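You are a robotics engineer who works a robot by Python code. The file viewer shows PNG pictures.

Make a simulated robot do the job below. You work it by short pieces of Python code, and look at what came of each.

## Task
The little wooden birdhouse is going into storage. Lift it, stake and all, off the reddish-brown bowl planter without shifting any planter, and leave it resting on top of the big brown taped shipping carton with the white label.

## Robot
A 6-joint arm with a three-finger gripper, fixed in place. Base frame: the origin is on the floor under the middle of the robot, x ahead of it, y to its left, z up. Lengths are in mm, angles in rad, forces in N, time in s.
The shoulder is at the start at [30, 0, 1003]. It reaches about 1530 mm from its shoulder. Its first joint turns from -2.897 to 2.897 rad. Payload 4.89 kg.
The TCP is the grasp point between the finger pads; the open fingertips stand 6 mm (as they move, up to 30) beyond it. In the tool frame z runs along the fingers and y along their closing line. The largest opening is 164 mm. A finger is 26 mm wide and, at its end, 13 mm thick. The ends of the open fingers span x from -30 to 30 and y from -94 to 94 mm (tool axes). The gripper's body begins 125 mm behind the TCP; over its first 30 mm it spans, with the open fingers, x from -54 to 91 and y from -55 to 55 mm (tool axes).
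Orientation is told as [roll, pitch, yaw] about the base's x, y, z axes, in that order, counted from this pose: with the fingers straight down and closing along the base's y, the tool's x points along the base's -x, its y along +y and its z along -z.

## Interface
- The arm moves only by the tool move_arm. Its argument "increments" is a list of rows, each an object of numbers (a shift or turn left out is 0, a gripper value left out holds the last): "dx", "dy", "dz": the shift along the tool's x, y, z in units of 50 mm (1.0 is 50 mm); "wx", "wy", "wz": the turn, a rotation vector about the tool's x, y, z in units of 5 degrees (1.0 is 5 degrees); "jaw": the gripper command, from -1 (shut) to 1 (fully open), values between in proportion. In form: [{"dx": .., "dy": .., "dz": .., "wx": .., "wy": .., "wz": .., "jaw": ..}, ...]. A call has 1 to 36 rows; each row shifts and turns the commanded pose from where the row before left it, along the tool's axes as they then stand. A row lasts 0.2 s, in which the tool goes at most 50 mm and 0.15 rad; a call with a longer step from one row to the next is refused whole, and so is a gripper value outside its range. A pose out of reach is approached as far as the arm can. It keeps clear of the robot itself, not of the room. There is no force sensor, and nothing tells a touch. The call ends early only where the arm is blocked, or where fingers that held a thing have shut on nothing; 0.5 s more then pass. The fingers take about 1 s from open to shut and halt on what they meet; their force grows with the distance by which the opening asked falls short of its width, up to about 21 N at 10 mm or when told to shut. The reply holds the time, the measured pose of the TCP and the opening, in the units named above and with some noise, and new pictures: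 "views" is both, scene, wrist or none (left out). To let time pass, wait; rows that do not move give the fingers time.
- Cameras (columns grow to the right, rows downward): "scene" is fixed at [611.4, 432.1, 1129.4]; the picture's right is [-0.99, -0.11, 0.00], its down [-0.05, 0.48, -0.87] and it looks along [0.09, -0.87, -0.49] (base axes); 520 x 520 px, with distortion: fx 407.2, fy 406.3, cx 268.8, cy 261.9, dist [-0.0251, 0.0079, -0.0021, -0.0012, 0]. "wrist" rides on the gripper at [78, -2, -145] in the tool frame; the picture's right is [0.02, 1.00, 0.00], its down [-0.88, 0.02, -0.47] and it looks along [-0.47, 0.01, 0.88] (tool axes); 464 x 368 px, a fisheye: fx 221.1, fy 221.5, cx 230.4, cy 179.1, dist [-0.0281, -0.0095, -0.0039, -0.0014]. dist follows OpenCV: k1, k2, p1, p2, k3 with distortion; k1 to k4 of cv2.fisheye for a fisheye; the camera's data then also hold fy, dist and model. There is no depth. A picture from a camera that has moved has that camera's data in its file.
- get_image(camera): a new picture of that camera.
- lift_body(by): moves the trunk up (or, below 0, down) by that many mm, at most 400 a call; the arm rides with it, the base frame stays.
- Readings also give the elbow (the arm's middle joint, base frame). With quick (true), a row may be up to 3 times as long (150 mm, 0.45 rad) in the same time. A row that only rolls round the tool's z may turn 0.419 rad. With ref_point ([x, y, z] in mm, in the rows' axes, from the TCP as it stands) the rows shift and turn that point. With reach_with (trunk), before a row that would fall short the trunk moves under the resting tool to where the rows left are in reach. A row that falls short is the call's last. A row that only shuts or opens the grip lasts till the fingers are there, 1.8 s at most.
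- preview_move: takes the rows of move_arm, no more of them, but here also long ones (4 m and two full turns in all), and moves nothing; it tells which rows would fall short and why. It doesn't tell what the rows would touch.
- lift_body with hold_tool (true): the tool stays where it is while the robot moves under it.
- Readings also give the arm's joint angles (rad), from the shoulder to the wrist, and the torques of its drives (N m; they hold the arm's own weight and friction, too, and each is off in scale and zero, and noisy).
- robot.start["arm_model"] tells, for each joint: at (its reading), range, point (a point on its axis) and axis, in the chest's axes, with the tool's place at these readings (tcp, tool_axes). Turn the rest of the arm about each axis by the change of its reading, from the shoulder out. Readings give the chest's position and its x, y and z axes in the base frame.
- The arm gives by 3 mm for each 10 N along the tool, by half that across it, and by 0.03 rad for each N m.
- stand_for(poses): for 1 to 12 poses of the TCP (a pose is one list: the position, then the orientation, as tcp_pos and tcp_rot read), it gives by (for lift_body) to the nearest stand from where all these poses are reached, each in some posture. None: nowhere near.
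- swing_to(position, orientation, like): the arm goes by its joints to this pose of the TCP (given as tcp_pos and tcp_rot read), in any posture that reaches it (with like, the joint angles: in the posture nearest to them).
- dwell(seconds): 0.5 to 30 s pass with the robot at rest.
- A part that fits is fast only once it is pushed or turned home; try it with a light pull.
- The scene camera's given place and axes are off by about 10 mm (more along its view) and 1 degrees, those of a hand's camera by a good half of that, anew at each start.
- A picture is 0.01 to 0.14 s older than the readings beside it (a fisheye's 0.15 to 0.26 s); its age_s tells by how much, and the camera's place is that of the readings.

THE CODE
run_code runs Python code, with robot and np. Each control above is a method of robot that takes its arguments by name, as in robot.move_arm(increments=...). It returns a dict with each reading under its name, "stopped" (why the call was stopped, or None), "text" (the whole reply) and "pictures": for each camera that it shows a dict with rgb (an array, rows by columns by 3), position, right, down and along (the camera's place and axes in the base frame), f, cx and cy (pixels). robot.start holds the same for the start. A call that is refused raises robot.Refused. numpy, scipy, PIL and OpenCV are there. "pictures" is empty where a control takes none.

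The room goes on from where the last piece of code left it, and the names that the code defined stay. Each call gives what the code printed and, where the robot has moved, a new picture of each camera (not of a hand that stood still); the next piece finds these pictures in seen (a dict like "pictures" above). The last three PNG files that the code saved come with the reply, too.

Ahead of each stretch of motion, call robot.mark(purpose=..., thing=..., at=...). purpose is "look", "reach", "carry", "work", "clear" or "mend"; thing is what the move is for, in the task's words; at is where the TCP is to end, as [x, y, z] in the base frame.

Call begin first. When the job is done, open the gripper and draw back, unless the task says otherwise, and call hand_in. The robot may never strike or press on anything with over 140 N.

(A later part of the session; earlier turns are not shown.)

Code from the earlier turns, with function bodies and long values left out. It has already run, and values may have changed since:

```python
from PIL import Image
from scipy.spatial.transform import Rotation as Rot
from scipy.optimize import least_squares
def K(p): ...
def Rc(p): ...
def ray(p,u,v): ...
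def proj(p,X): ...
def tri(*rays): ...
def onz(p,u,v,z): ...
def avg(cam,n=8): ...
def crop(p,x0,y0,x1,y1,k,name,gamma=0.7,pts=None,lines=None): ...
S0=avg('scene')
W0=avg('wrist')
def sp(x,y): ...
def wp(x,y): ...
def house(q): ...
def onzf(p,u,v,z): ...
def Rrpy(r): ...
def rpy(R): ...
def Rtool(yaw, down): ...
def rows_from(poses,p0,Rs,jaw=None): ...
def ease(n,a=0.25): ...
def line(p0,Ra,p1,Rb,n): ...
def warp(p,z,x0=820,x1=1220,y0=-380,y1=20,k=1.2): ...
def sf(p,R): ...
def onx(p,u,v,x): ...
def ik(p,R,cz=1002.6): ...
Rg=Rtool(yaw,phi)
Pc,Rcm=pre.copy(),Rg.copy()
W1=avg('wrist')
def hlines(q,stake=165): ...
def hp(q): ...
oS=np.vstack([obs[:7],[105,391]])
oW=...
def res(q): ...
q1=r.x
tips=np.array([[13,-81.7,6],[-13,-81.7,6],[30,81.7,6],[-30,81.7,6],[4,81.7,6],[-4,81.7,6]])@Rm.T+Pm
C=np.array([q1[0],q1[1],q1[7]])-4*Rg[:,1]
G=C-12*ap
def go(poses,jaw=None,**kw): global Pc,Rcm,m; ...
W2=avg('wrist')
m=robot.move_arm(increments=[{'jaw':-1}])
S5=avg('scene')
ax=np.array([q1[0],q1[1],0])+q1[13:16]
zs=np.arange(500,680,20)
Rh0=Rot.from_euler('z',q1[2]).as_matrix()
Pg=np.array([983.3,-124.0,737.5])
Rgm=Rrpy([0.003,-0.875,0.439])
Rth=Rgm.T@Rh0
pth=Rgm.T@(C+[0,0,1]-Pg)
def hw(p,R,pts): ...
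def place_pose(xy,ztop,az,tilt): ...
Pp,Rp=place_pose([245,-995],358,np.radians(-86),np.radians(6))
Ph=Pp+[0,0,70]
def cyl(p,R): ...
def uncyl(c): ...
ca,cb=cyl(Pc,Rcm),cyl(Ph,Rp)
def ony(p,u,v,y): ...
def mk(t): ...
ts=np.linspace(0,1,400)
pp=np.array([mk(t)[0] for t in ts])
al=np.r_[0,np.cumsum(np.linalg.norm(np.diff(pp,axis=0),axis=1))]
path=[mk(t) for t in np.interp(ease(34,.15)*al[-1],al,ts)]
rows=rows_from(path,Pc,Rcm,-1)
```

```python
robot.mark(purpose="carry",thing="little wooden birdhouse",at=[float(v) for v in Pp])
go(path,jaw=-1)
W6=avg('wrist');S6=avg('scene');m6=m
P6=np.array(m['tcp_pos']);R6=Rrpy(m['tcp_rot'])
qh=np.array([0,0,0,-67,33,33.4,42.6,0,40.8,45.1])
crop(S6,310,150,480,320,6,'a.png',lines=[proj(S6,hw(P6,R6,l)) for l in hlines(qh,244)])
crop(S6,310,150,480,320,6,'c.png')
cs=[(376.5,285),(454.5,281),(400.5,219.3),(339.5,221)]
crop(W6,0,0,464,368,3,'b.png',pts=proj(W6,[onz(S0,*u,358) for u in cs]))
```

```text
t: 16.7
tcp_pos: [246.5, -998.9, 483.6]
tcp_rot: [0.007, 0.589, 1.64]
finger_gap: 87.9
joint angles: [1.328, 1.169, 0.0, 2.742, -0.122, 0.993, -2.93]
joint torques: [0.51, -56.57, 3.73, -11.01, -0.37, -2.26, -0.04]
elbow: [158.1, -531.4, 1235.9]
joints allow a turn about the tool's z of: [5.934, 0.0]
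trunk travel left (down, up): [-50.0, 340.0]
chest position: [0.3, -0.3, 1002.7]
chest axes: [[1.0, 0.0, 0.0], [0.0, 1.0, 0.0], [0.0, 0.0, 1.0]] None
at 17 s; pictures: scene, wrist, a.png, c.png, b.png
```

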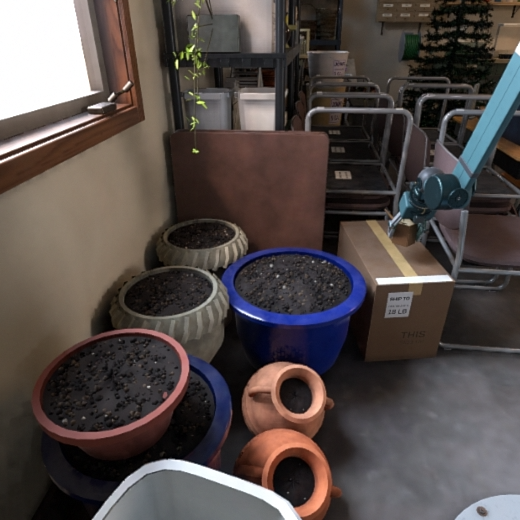

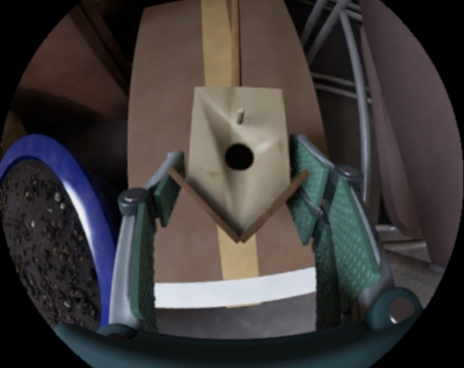

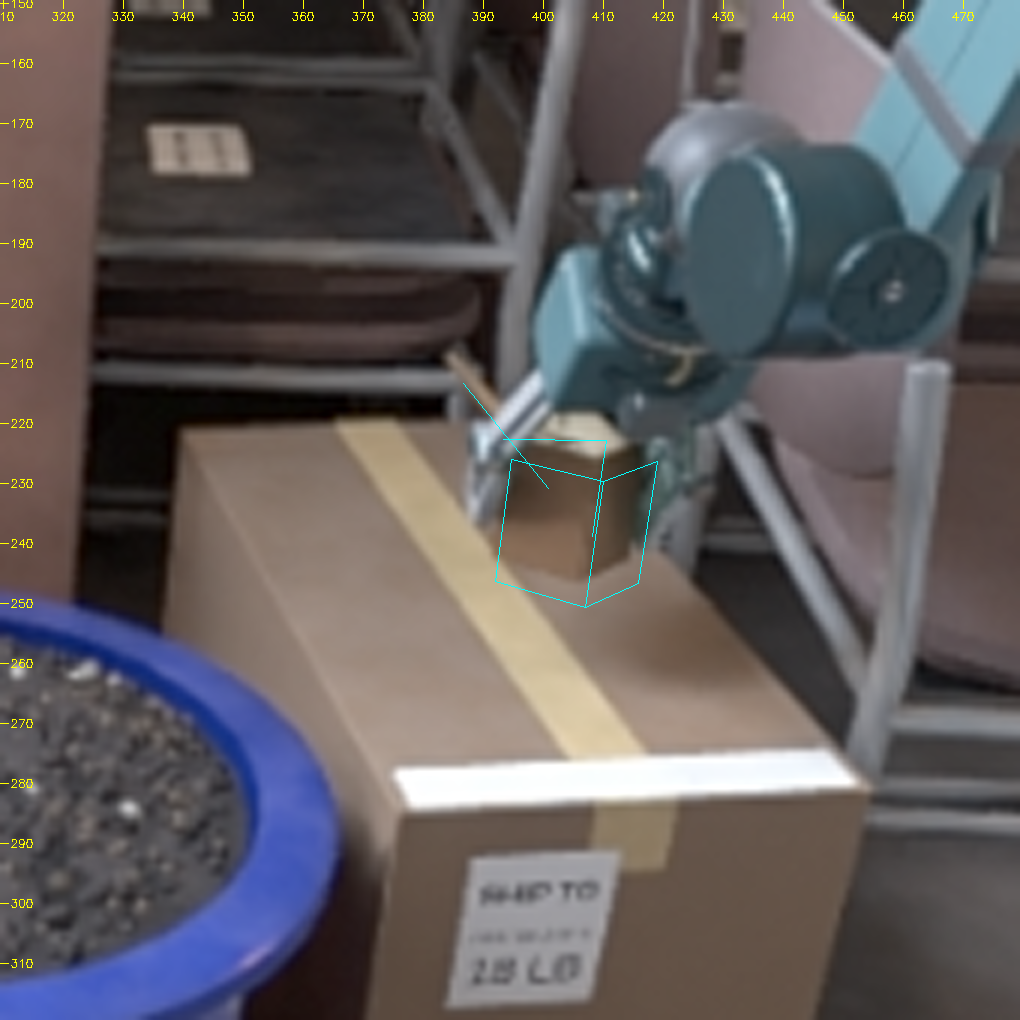

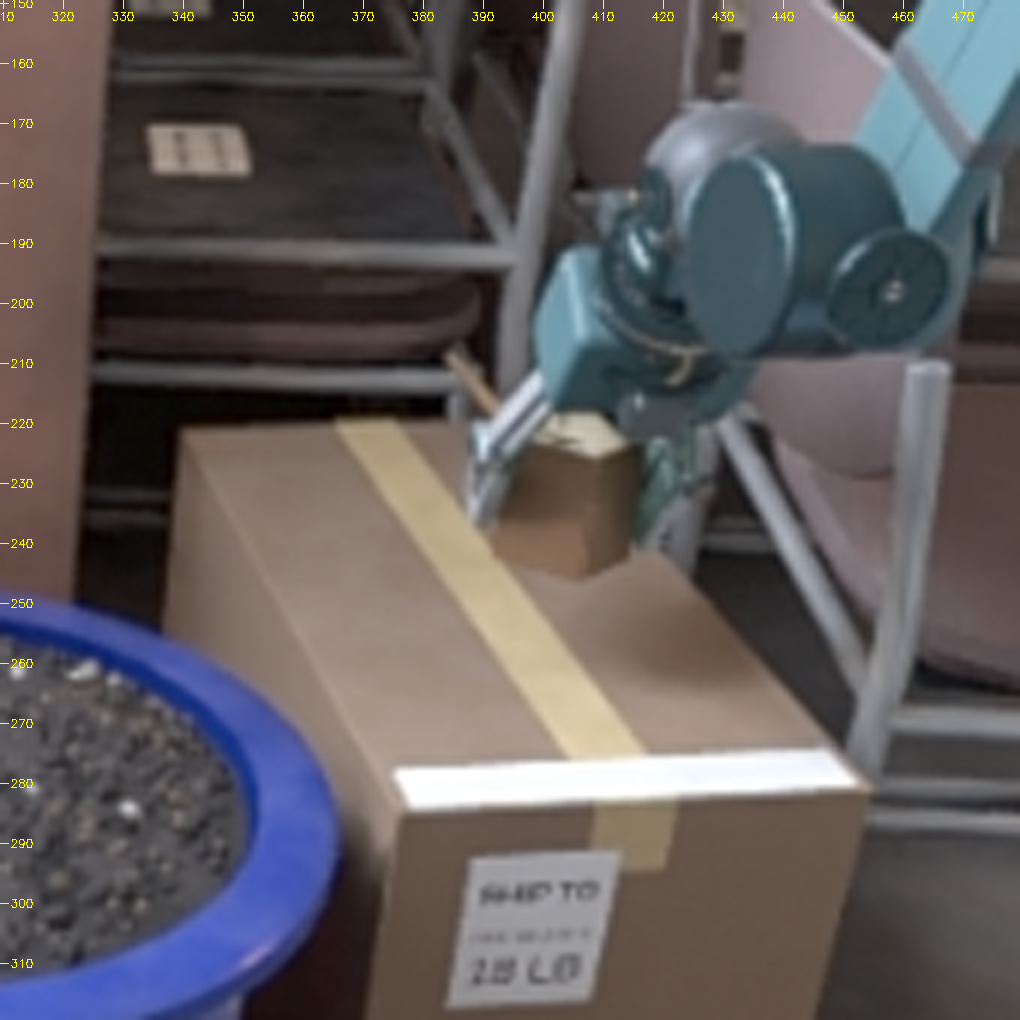

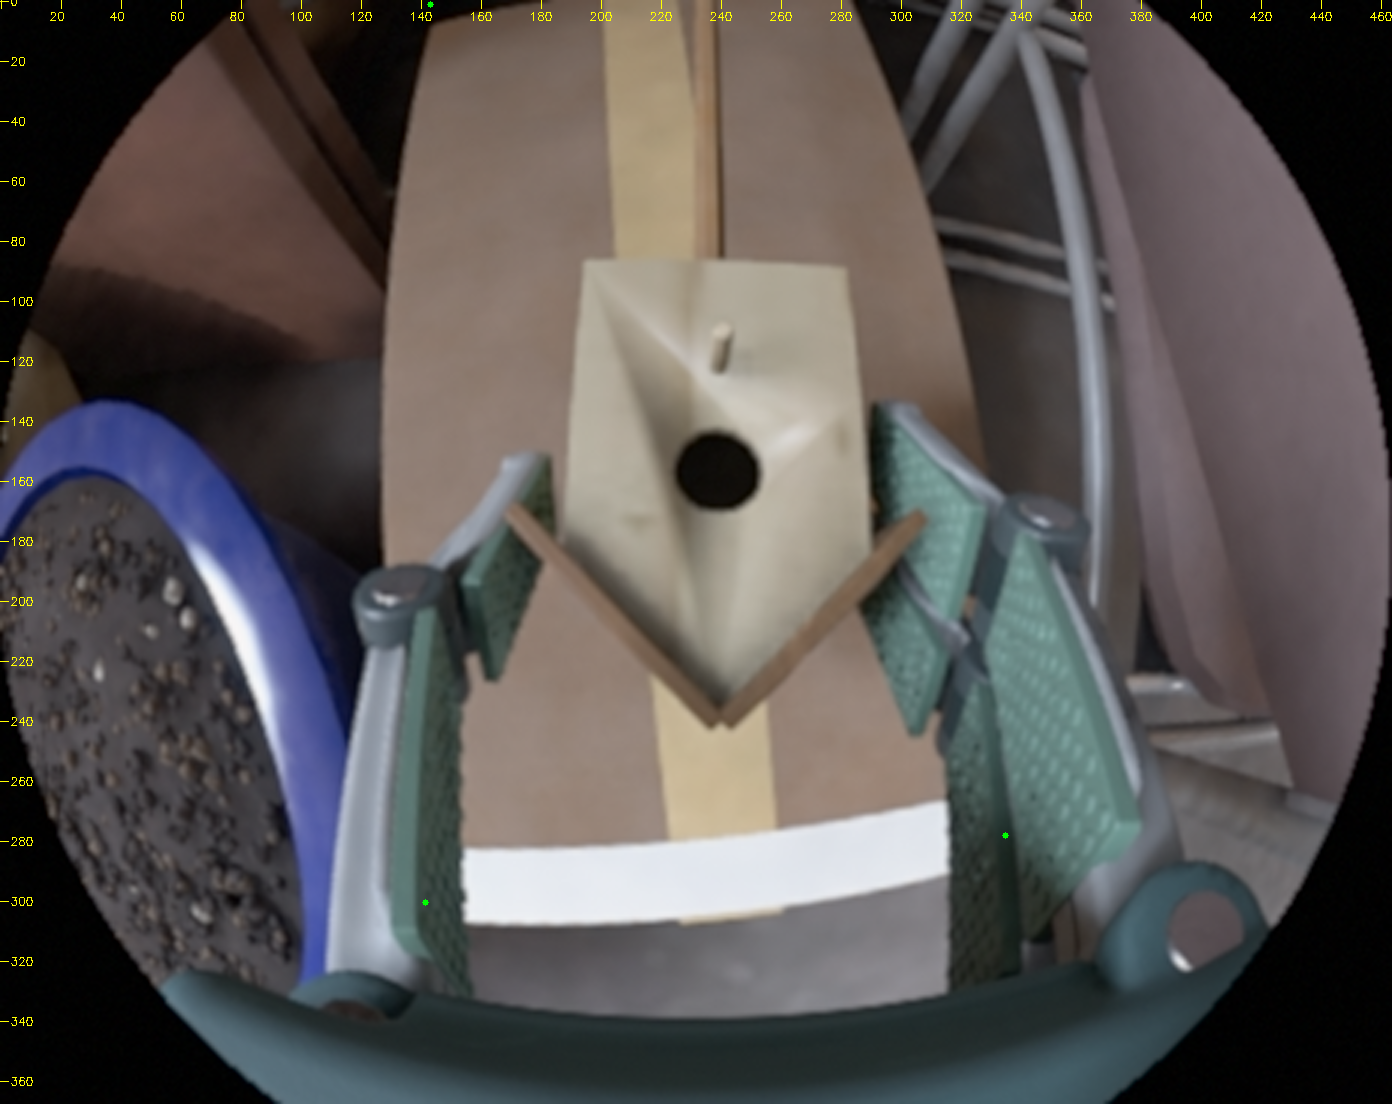

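```python
def adj(p,v):
    R=Rc(p);q=dict(p);R2=R@Rot.from_rotvec(np.radians(v[3:])).as_matrix()
    q['position']=p['position']+R@v[:3];q['right'],q['down'],q['along']=R2.T;return q
P5=np.array([984.3,-123.3,895.3])
free=[[(S0,(155,362)),(W0,(310.8,181))],[(S0,(119.2,339.7)),(W0,(273,221.5))],
[(S0,sp(711,717)),(W0,(94.3,70.7))],[(S0,sp(679,664)),(W0,(61.3,99.7))],[(S0,(331,284.3)),(W0,(85.5,22.2)),(W6,(66.5,303.5))],
[(S0,(323,261)),(W0,(47.3,47.5)),(W6,(57,196.5))],
[(S0,(404.7,275.8)),(W6,(222.7,279.3))],[(S0,(417.7,275.3)),(W6,(258.5,276))],[(S0,(408.3,282.7)),(W6,(226,306))],[(S0,(422.3,282.2)),(W6,(261,301.7))],[(S0,(339.5,221)),(W6,(143.3,8.5))]]
X0=np.array([tri(*[ray(c,*u) for c,u in f])[0] for f in free]);print(X0)
def res(v):
    sv,wv,q,hin,X,cc=v[:6],v[6:12],v[12:25],v[25:28],v[28:28+X0.size].reshape(-1,3),v[28+X0.size:]
    A=lambda c:adj(c,wv if c['model']=='fisheye' else sv)
    S=A(S0);a,b=hp(q);o=[sv/[10,10,15,1,1,1],wv/[5,5,6,.6,.6,.6],hin/1.5]
    o+=[(proj(S,a)-oS).ravel()/.7,(proj(A(W1),b)-oW).ravel()]
    o+=[(proj(A(W2),b[[0,1,4,6,7]])-[[169.5,171.5],[310,172.5],[241.5,242.5],[282.7,89],[195,86]]).ravel()/1.5]
    o+=[(proj(A(W1),tips[:4])-[[131.8,161],[137.5,189],[342,145],[326,207]]).ravel()/2]
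    mv=lambda X,p,R:((X-Pg)@Rgm+hin)@R.T+p
    o+=[(proj(S,mv(a[[0,2,5,6]],P5,Rgm))-[[15.3,184.7],[18.8,223.7],[39,260],[85,253]]).ravel()]
    o+=[(proj(S,mv(b[[4,5,2,0]],P6,R6))-[[409,225.3],[406,246.2],[414.8,242],[417.5,222]]).ravel()/.6]
    for f,x in zip(free,X):
        for c,u in f:o.append((proj(A(c),x)[0]-u)/(1.2 if c['model']=='fisheye' else .6))
    zt=cc[4];o.append(X[6:,2]-zt)
    o.append((proj(S,[[*cc[:2],0],[*cc[:2],zt],[*cc[2:4],0],[*cc[2:4],zt]])-[(364.3,361),(376.5,284.6),(435.5,356.3),(454.5,281)]).ravel()/.6)
    return np.concatenate(o)
rb=least_squares(res,np.r_[np.zeros(12),q1[:13],0,0,0,X0.ravel(),362,-817,78,-873,358]);v=rb.x
sd=np.sqrt(np.diag(np.linalg.inv(rb.jac.T@rb.jac)))
np.set_printoptions(suppress=True,linewidth=150)
print(v[:28].round(2),v[28:28+X0.size].reshape(-1,3).round(1),v[-5:].round(1),sd[-1],np.sqrt(np.mean(rb.fun**2)),abs(rb.fun).max())
print(hw(P6,R6,[[41,45,-3],[41,-45,-3],[33,0,-67],[5,0,-311]]).round(1))
```

```text
[[  925.5  -205.6   505. ]
 [ 1038.6  -273.9   499.2]
 [  680.1  -724.6   392. ]
 [  737.2  -857.6   395.4]
 [  518.5  -771.4   377.4]
 [  541.3  -960.    361.7]
 [  248.5  -879.6   367.1]
 [  201.5  -887.5   368.3]
 [  241.9  -837.4   364.3]
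 [  192.9  -846.6   364.7]
 [  464.  -1363.9   357.5]]
[  -3.51  -25.37   42.16   -1.26    0.52   -0.71   -0.86    3.05    6.25    0.81   -0.38    0.82  979.71 -122.96    0.44  681.67   30.13   30.23
  781.18  743.59   38.47   36.97    0.01    0.01  526.26   -1.06   15.15   -4.21] [[  914.2  -217.7   515.4]
 [ 1022.4  -283.9   507.1]
 [  673.9  -719.6   394.3]
 [  729.4  -859.9   387.5]
 [  516.2  -775.7   375.1]
 [  538.7  -962.5   356.6]
 [  250.2  -882.6   363.1]
 [  204.   -890.2   363.4]
 [  244.2  -842.1   362.7]
 [  196.5  -850.8   362.9]
 [  458.  -1352.9   361.4]] [ 358.2 -821.7   75.2 -880.6  362.5] 1.7710951571973508 3.5209622391846684 22.596885489838883
[[  201.6  -999.8   429.2]
 [  291.4  -993.8   429. ]
 [  250.8 -1061.2   430.2]
 [  267.2 -1306.2   432.1]]
at 17 s; pictures: none, as the robot has not moved
```

```python
def res(v):
    sv,wv,q,hin,X,cc=v[:6],v[6:12],v[12:25],v[25:28],v[28:28+X0.size].reshape(-1,3),v[28+X0.size:]
    A=lambda c:adj(c,wv if c['model']=='fisheye' else sv)
    S=A(S0);a,b=hp(q);o=[sv/[10,10,15,1,1,1],wv/[5,5,6,.6,.6,.6],hin/1.5]
    o+=[(proj(S,a)-oS).ravel()/.7,(proj(A(W1),b)-oW).ravel()]
    o+=[(proj(A(W2),b[[0,1,4,6,7]])-[[169.5,171.5],[310,172.5],[241.5,242.5],[282.7,89],[195,86]]).ravel()/1.5]
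    o+=[(proj(A(W1),tips[:4])-[[131.8,161],[137.5,189],[342,145],[326,207]]).ravel()/2]
    mv=lambda X,p,R:((X-Pg)@Rgm+hin)@R.T+p
    o+=[(proj(S,mv(a[[0,2,5,6]],P5,Rgm))-[[15.3,184.7],[18.8,223.7],[39,260],[85,253]]).ravel()]
    o+=[(proj(S,mv(b[[4,5,3,1]],P6,R6))-[[409,225.3],[406,246.2],[414.8,242],[417.5,222]]).ravel()/.6]
    for f,x in zip(free,X):
        for c,u in f:o.append((proj(A(c),x)[0]-u)/(1.2 if c['model']=='fisheye' else .6))
    zt=cc[4];o.append(X[6:,2]-zt)
    o.append((proj(S,[[*cc[:2],0],[*cc[:2],zt],[*cc[2:4],0],[*cc[2:4],zt]])-[(364.3,361),(376.5,284.6),(435.5,356.3),(454.5,281)]).ravel()/.6)
    return np.concatenate(o)
rb=least_squares(res,np.r_[np.zeros(12),q1[:13],0,0,0,X0.ravel(),362,-817,78,-873,358]);v=rb.x
sd=np.sqrt(np.diag(np.linalg.inv(rb.jac.T@rb.jac)))
print(v[:28].round(3),v[28:28+X0.size].reshape(-1,3).round(1),v[-5:].round(1),sd[-1],np.sqrt(np.mean(rb.fun**2)),abs(rb.fun).max())
q2=v[12:25];a,b=hp(q2);mv=lambda X,p,R:((X-Pg)@Rgm+v[25:28])@R.T+p
cen=np.array([q2[0],q2[1],q2[7]]);sdv=(b[8]-cen)/np.linalg.norm(b[8]-cen)
low=np.array([b[2],b[3],a[5],cen+311*sdv]);print(mv(low,P6,R6).round(1))
SA=adj(S0,v[:6]);print(proj(SA,mv(low,P6,R6)),[onz(SA,*u,v[-1]) for u in cs])
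```

```text
[  -2.277   -5.707   16.888   -0.461    0.51     0.578   -4.02    -0.551    1.901   -0.25     0.107    0.704  991.019 -119.41     0.431  673.334
   32.16    32.442  780.439  738.624   39.664   43.729    0.001   -0.005  514.076   -0.323    0.391   -1.878] [[  922.7  -211.4   509.5]
 [ 1032.7  -279.9   504.8]
 [  675.3  -728.5   383.3]
 [  730.9  -865.8   383.5]
 [  517.4  -771.1   373.5]
 [  538.1  -959.9   356.8]
 [  248.   -874.5   357. ]
 [  199.9  -881.9   357. ]
 [  241.8  -831.5   356.7]
 [  192.3  -840.1   356.6]
 [  453.5 -1351.1   356.7]] [ 357.6 -808.2   75.  -857.   356.8] 1.8020863342919395 0.43703726847723007 2.024066383479278
[[  288.5  -988.3   437. ]
 [  201.2  -994.1   436.6]
 [  216.8 -1058.9   436.9]
 [  265.4 -1304.    441.7]]
[[391.12579905 241.80765689]
 [414.4028768  242.09510179]
 [406.77241713 234.44036254]
 [384.71966055 209.14129065]] [array([ 357. , -806.2,  356.8]), array([  77.2, -855.6,  356.8]), array([  167.1, -1395.5,   356.8]), array([  454.5, -1351.2,   356.8])]
at 17 s; pictures: none, as the robot has not moved
```

```python
_,Rp2=place_pose([245,-995],358,np.radians(-86),np.radians(6.5))
T=np.array([246.,-990,P6[2]-75])
robot.mark(purpose="carry",thing="little wooden birdhouse",at=[float(x) for x in T])
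w=Rot.from_matrix(Rcm.T@Rp2).as_rotvec()
go([(Pc+(T-Pc)*t,Rcm@Rot.from_rotvec(w*t).as_matrix()) for t in(.1,.3,.52,.7,.83,.91,.96,1)],jaw=-1)
W7=avg('wrist');S7=avg('scene');P7=np.array(m['tcp_pos']);R7=Rrpy(m['tcp_rot'])
print(mv(low,P7,R7).round(1))
crop(S7,350,190,470,310,8,'a.png')
crop(W7,0,0,464,368,3,'b.png',pts=proj(adj(W7,v[6:12]),v[28:28+X0.size].reshape(-1,3)[4:]))
```

```text
t: 18.6
tcp_pos: [247.4, -990.0, 410.2]
tcp_rot: [0.006, 0.586, 1.64]
finger_gap: 87.9
joint angles: [1.325, 1.281, 0.0, 2.8, -0.126, 0.997, -2.925]
joint torques: [0.99, -58.69, 3.76, -10.98, -0.32, -1.97, 0.05]
elbow: [171.4, -549.6, 1170.6]
joints allow a turn about the tool's z of: [5.934, 0.0]
trunk travel left (down, up): [-50.0, 340.0]
chest position: [0.3, -0.4, 1002.6]
chest axes: [[1.0, 0.0, 0.0], [0.0, 1.0, 0.0001], [0.0, -0.0001, 1.0]] None
[[  289.4  -979.3   363.7]
 [  202.2  -985.    363.2]
 [  217.8 -1049.9   363.3]
 [  266.5 -1295.    367.3]]
at 19 s; pictures: scene, wrist, a.png, b.png
```

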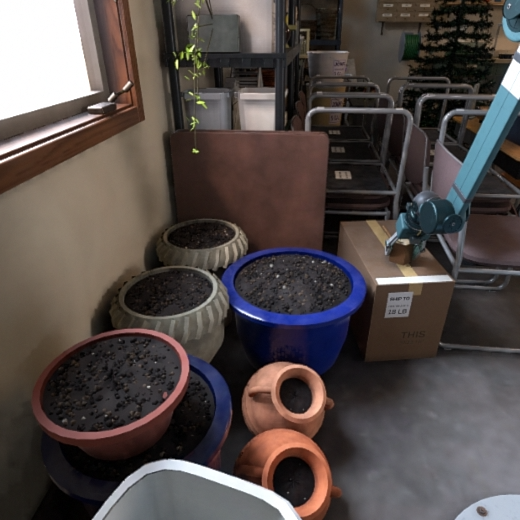

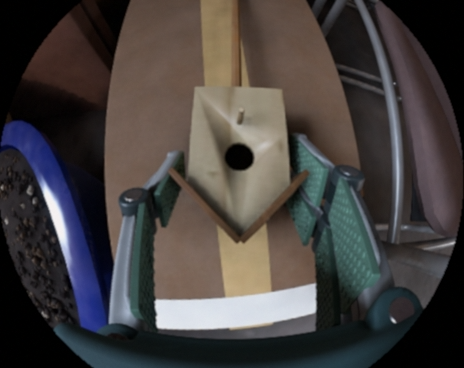

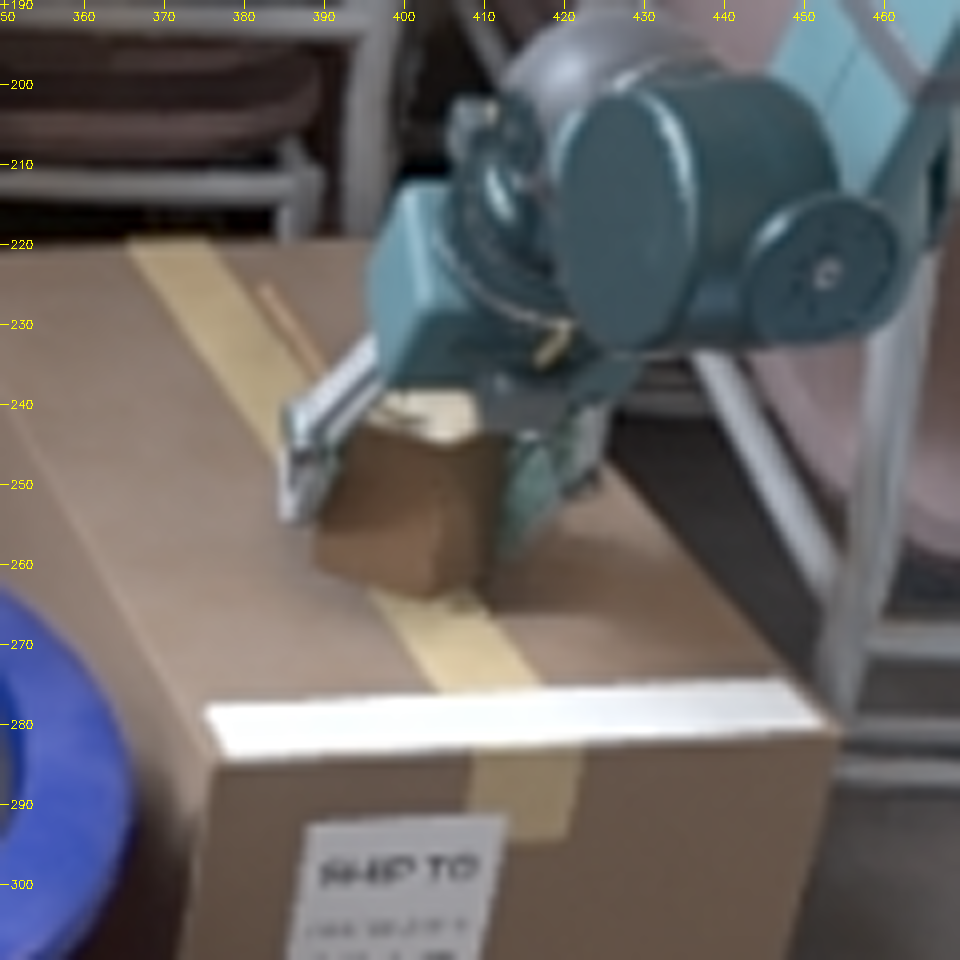

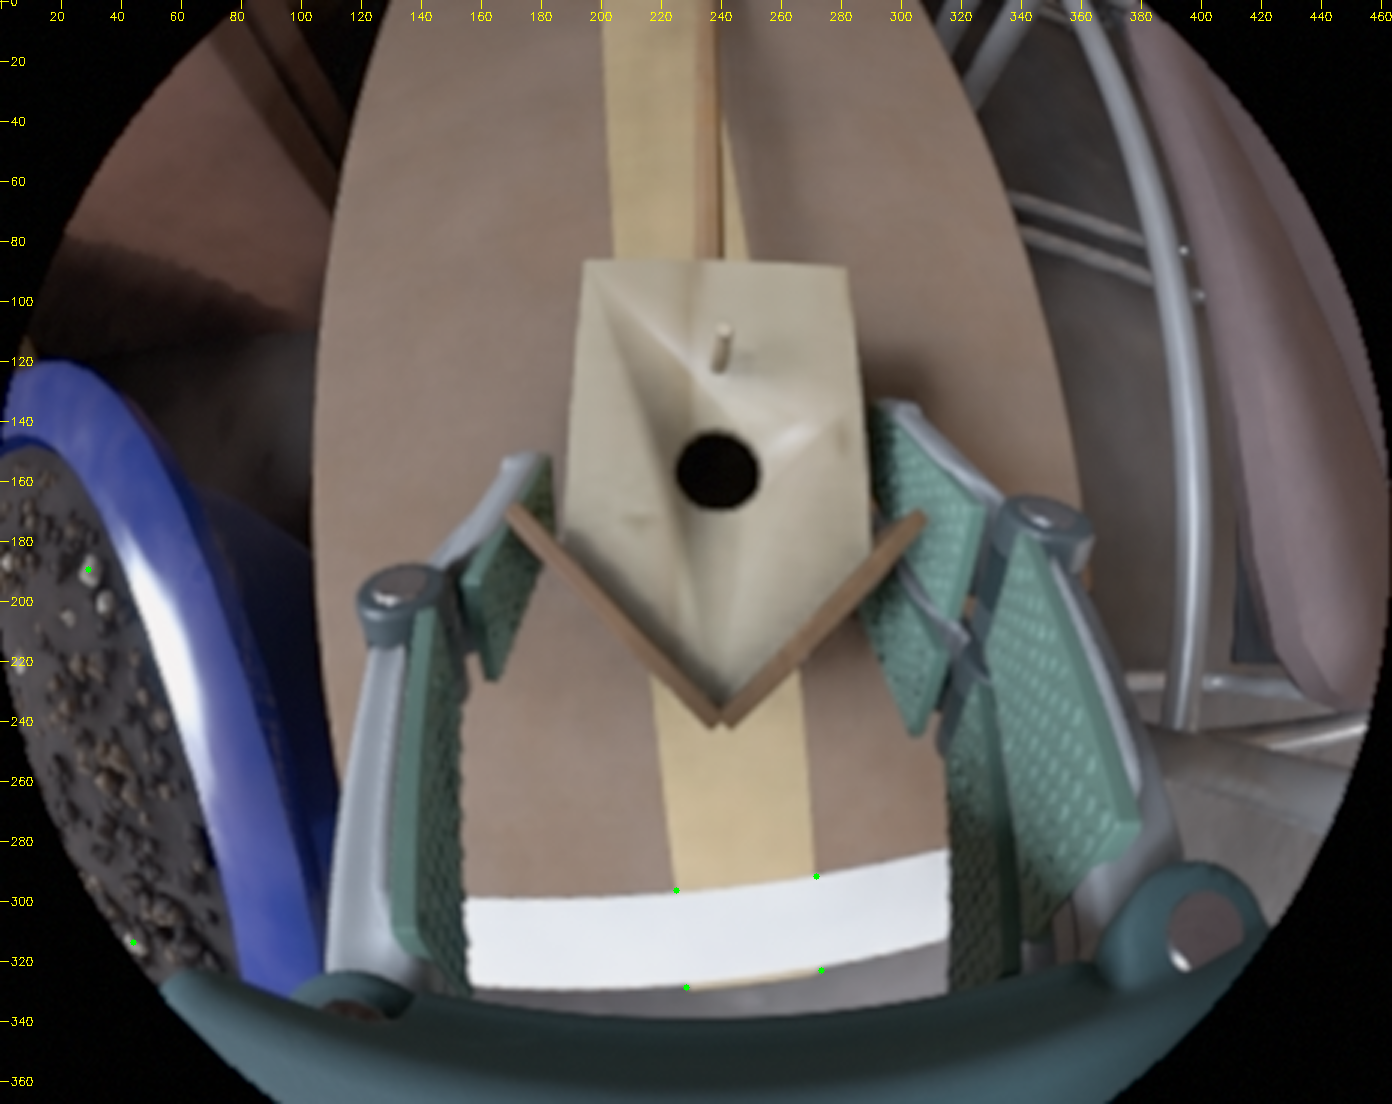

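```python
T=Pc+[0,0,-6]
robot.mark(purpose="carry",thing="little wooden birdhouse",at=[float(x) for x in T])
go(line(Pc,Rcm,T,Rcm,2),jaw=-1)
W8=avg('wrist');S8=avg('scene');P8=np.array(m['tcp_pos']);R8=Rrpy(m['tcp_rot'])
print(mv(low,P8,R8).round(1))
crop(S8,350,190,470,310,8,'a.png')
crop(W8,0,0,464,368,3,'b.png',pts=proj(adj(W8,v[6:12]),v[28:28+X0.size].reshape(-1,3)[4:]))
```

```text
t: 19.3
tcp_pos: [248.3, -989.5, 405.5]
tcp_rot: [0.012, 0.586, 1.642]
finger_gap: 87.9
joint angles: [1.323, 1.286, 0.0, 2.8, -0.129, 1.0, -2.923]
joint torques: [2.26, -53.82, 3.42, -9.58, -0.19, -1.23, 0.37]
elbow: [172.1, -551.1, 1170.5]
joints allow a turn about the tool's z of: [5.934, 0.0]
trunk travel left (down, up): [-50.0, 340.0]
chest position: [0.2, -0.1, 1002.8]
chest axes: [[1.0, 0.0, 0.0001], [0.0, 1.0, -0.0002], [-0.0001, 0.0002, 1.0]] None
[[  290.1  -978.8   358.7]
 [  202.8  -984.5   358.7]
 [  218.4 -1049.4   358.7]
 [  266.8 -1294.5   362.7]]
at 19 s; pictures: scene, wrist, a.png, b.png
```

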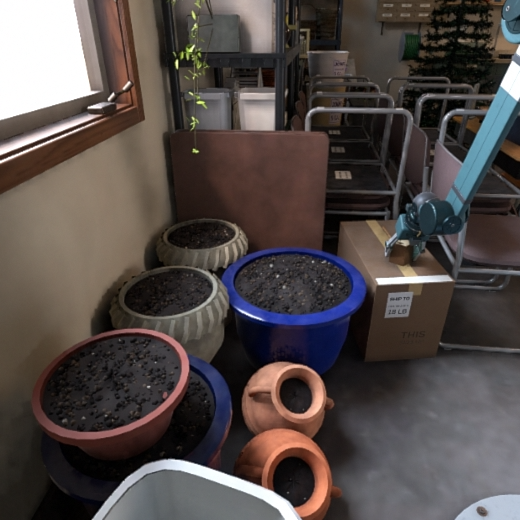

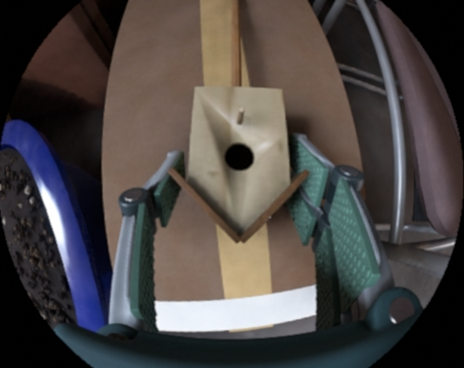

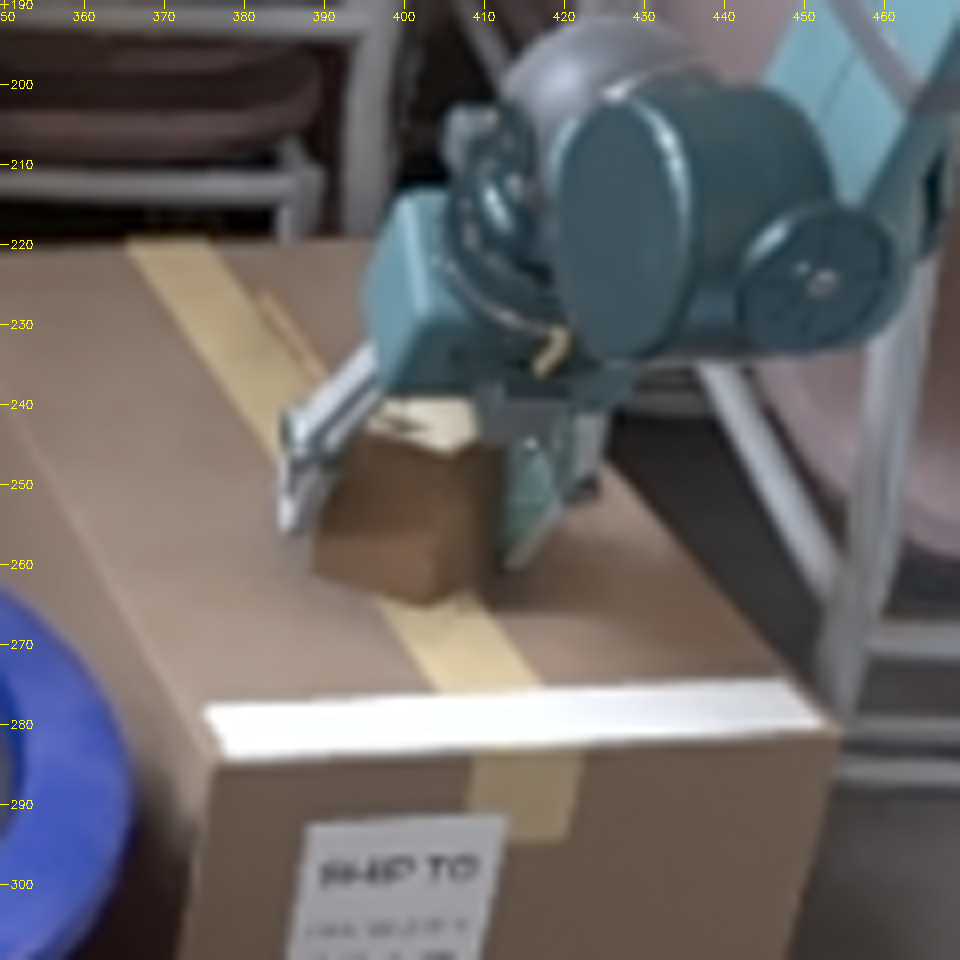

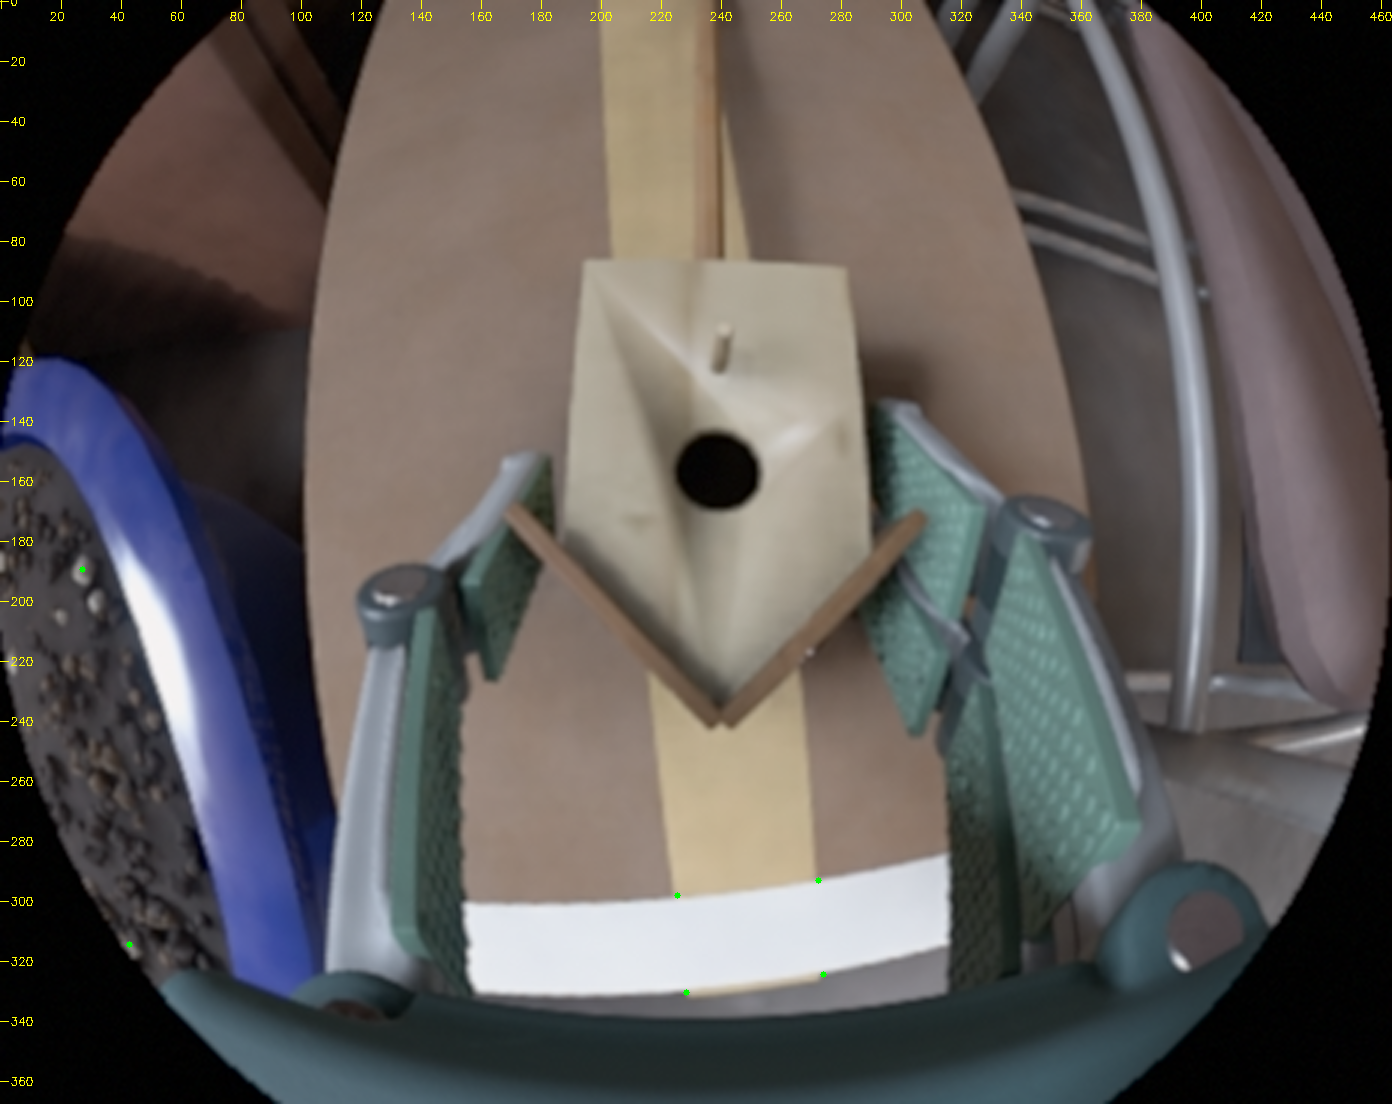

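```python
T=np.array([255.,-925,570])
robot.mark(purpose="clear",thing="little wooden birdhouse",at=[float(x) for x in T])
ps=[(Pc.copy(),Rcm)]+line(Pc,Rcm,T,Rcm,7);jw=[.5,.5,.6,.8,1,1,1,1]
pv=robot.preview_move(increments=rows_from(ps,Pc,Rcm,jw))['text'];print(pv)
if 'every row' in pv: go(ps,jaw=jw)
W9=avg('wrist');S9=avg('scene')
crop(S9,325,170,475,320,7,'a.png')
crop(W9,0,0,464,368,3,'b.png')
Image.fromarray(np.clip(abs(S9['rgb']-S0['rgb'])*4,0,255).astype(np.uint8)).resize((1040,1040)).save('c.png')
```

```text
every row is in reach
t: 21.9
tcp_pos: [257.2, -924.5, 570.5]
tcp_rot: [0.0, 0.58, 1.636]
finger_gap: 163.9
joint angles: [1.293, 0.988, 0.0, 2.772, -0.138, 1.005, -2.889]
joint torques: [0.22, -50.98, 3.27, -11.01, -0.4, -1.9, -0.09]
elbow: [165.2, -478.8, 1329.3]
joints allow a turn about the tool's z of: [5.76, 0.0]
trunk travel left (down, up): [-50.0, 340.0]
chest position: [0.3, -0.3, 1002.6]
chest axes: [[1.0, 0.0, 0.0], [0.0, 1.0, 0.0], [0.0, 0.0, 1.0]] None
at 22 s; pictures: scene, wrist, a.png, b.png, c.png
```

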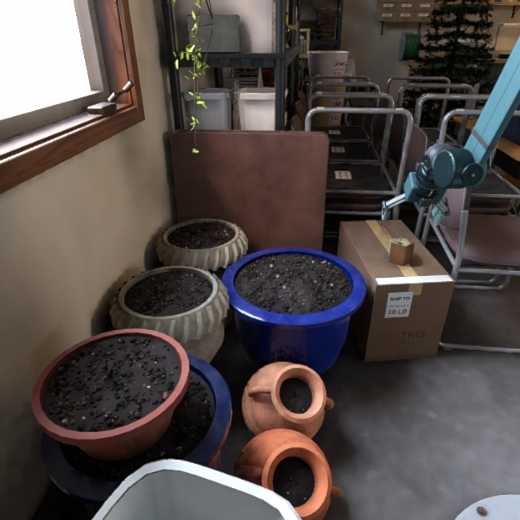

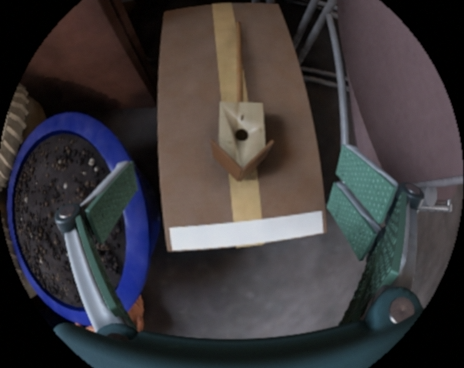

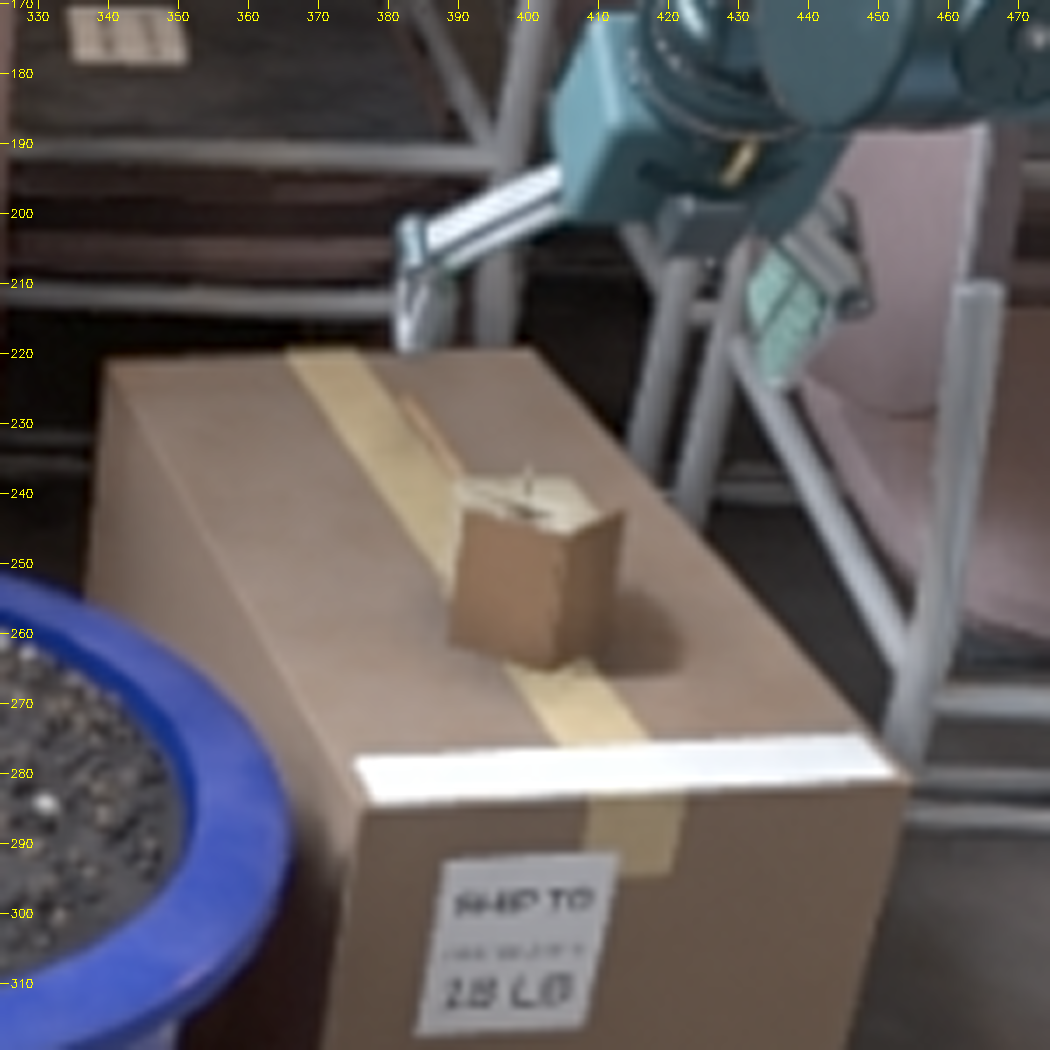

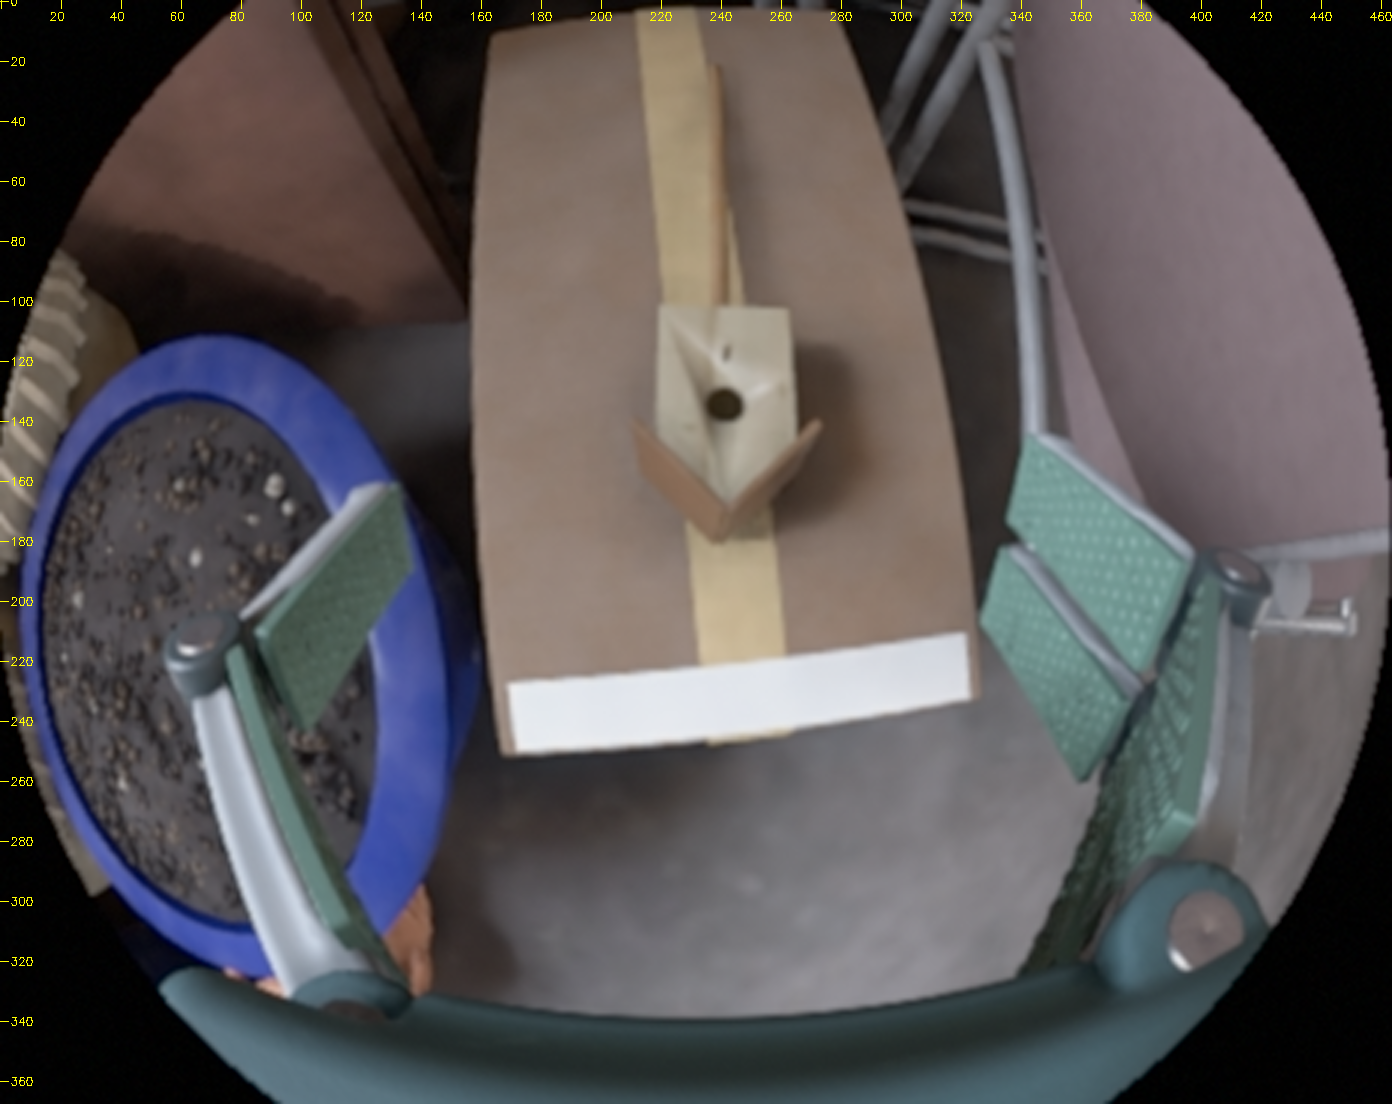

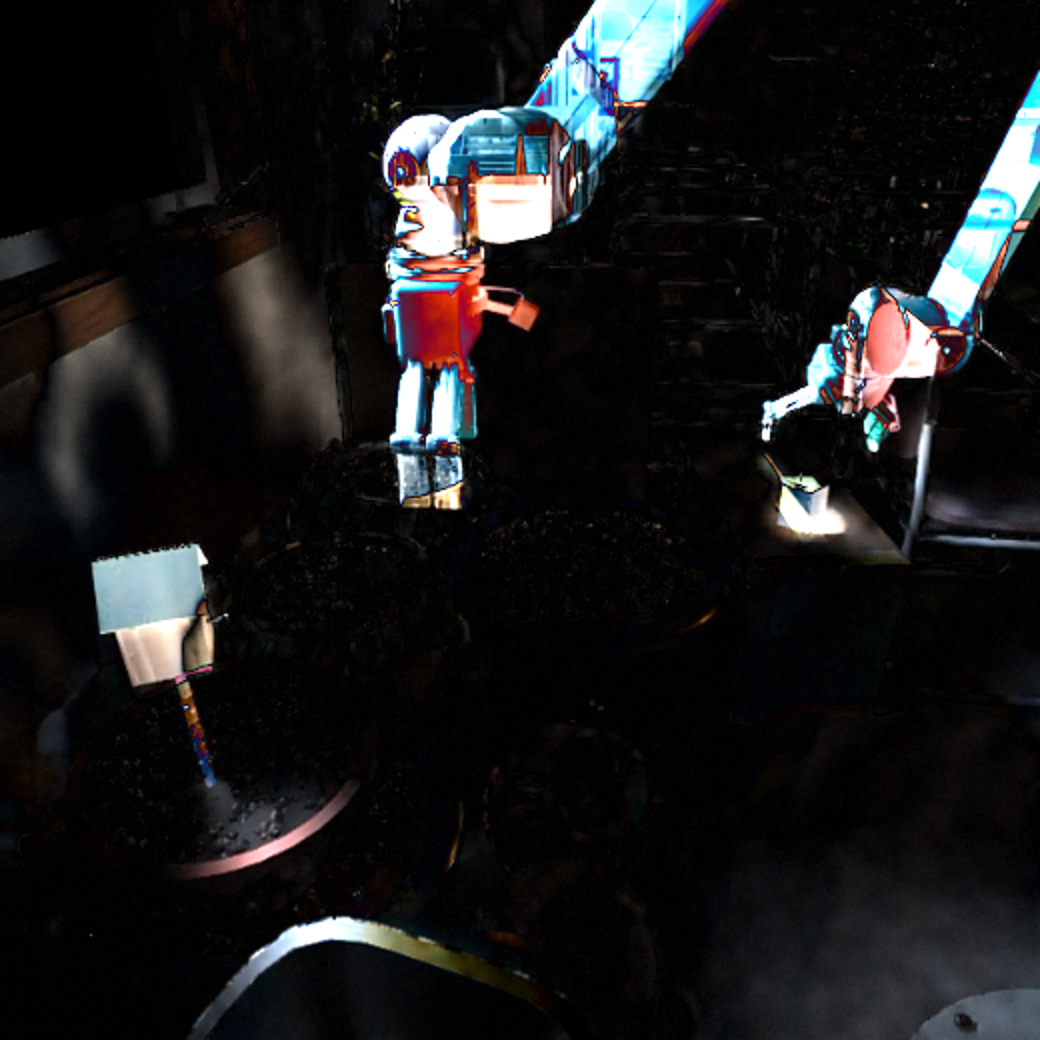

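Request:
hand_in()

```text
Handed in.
```

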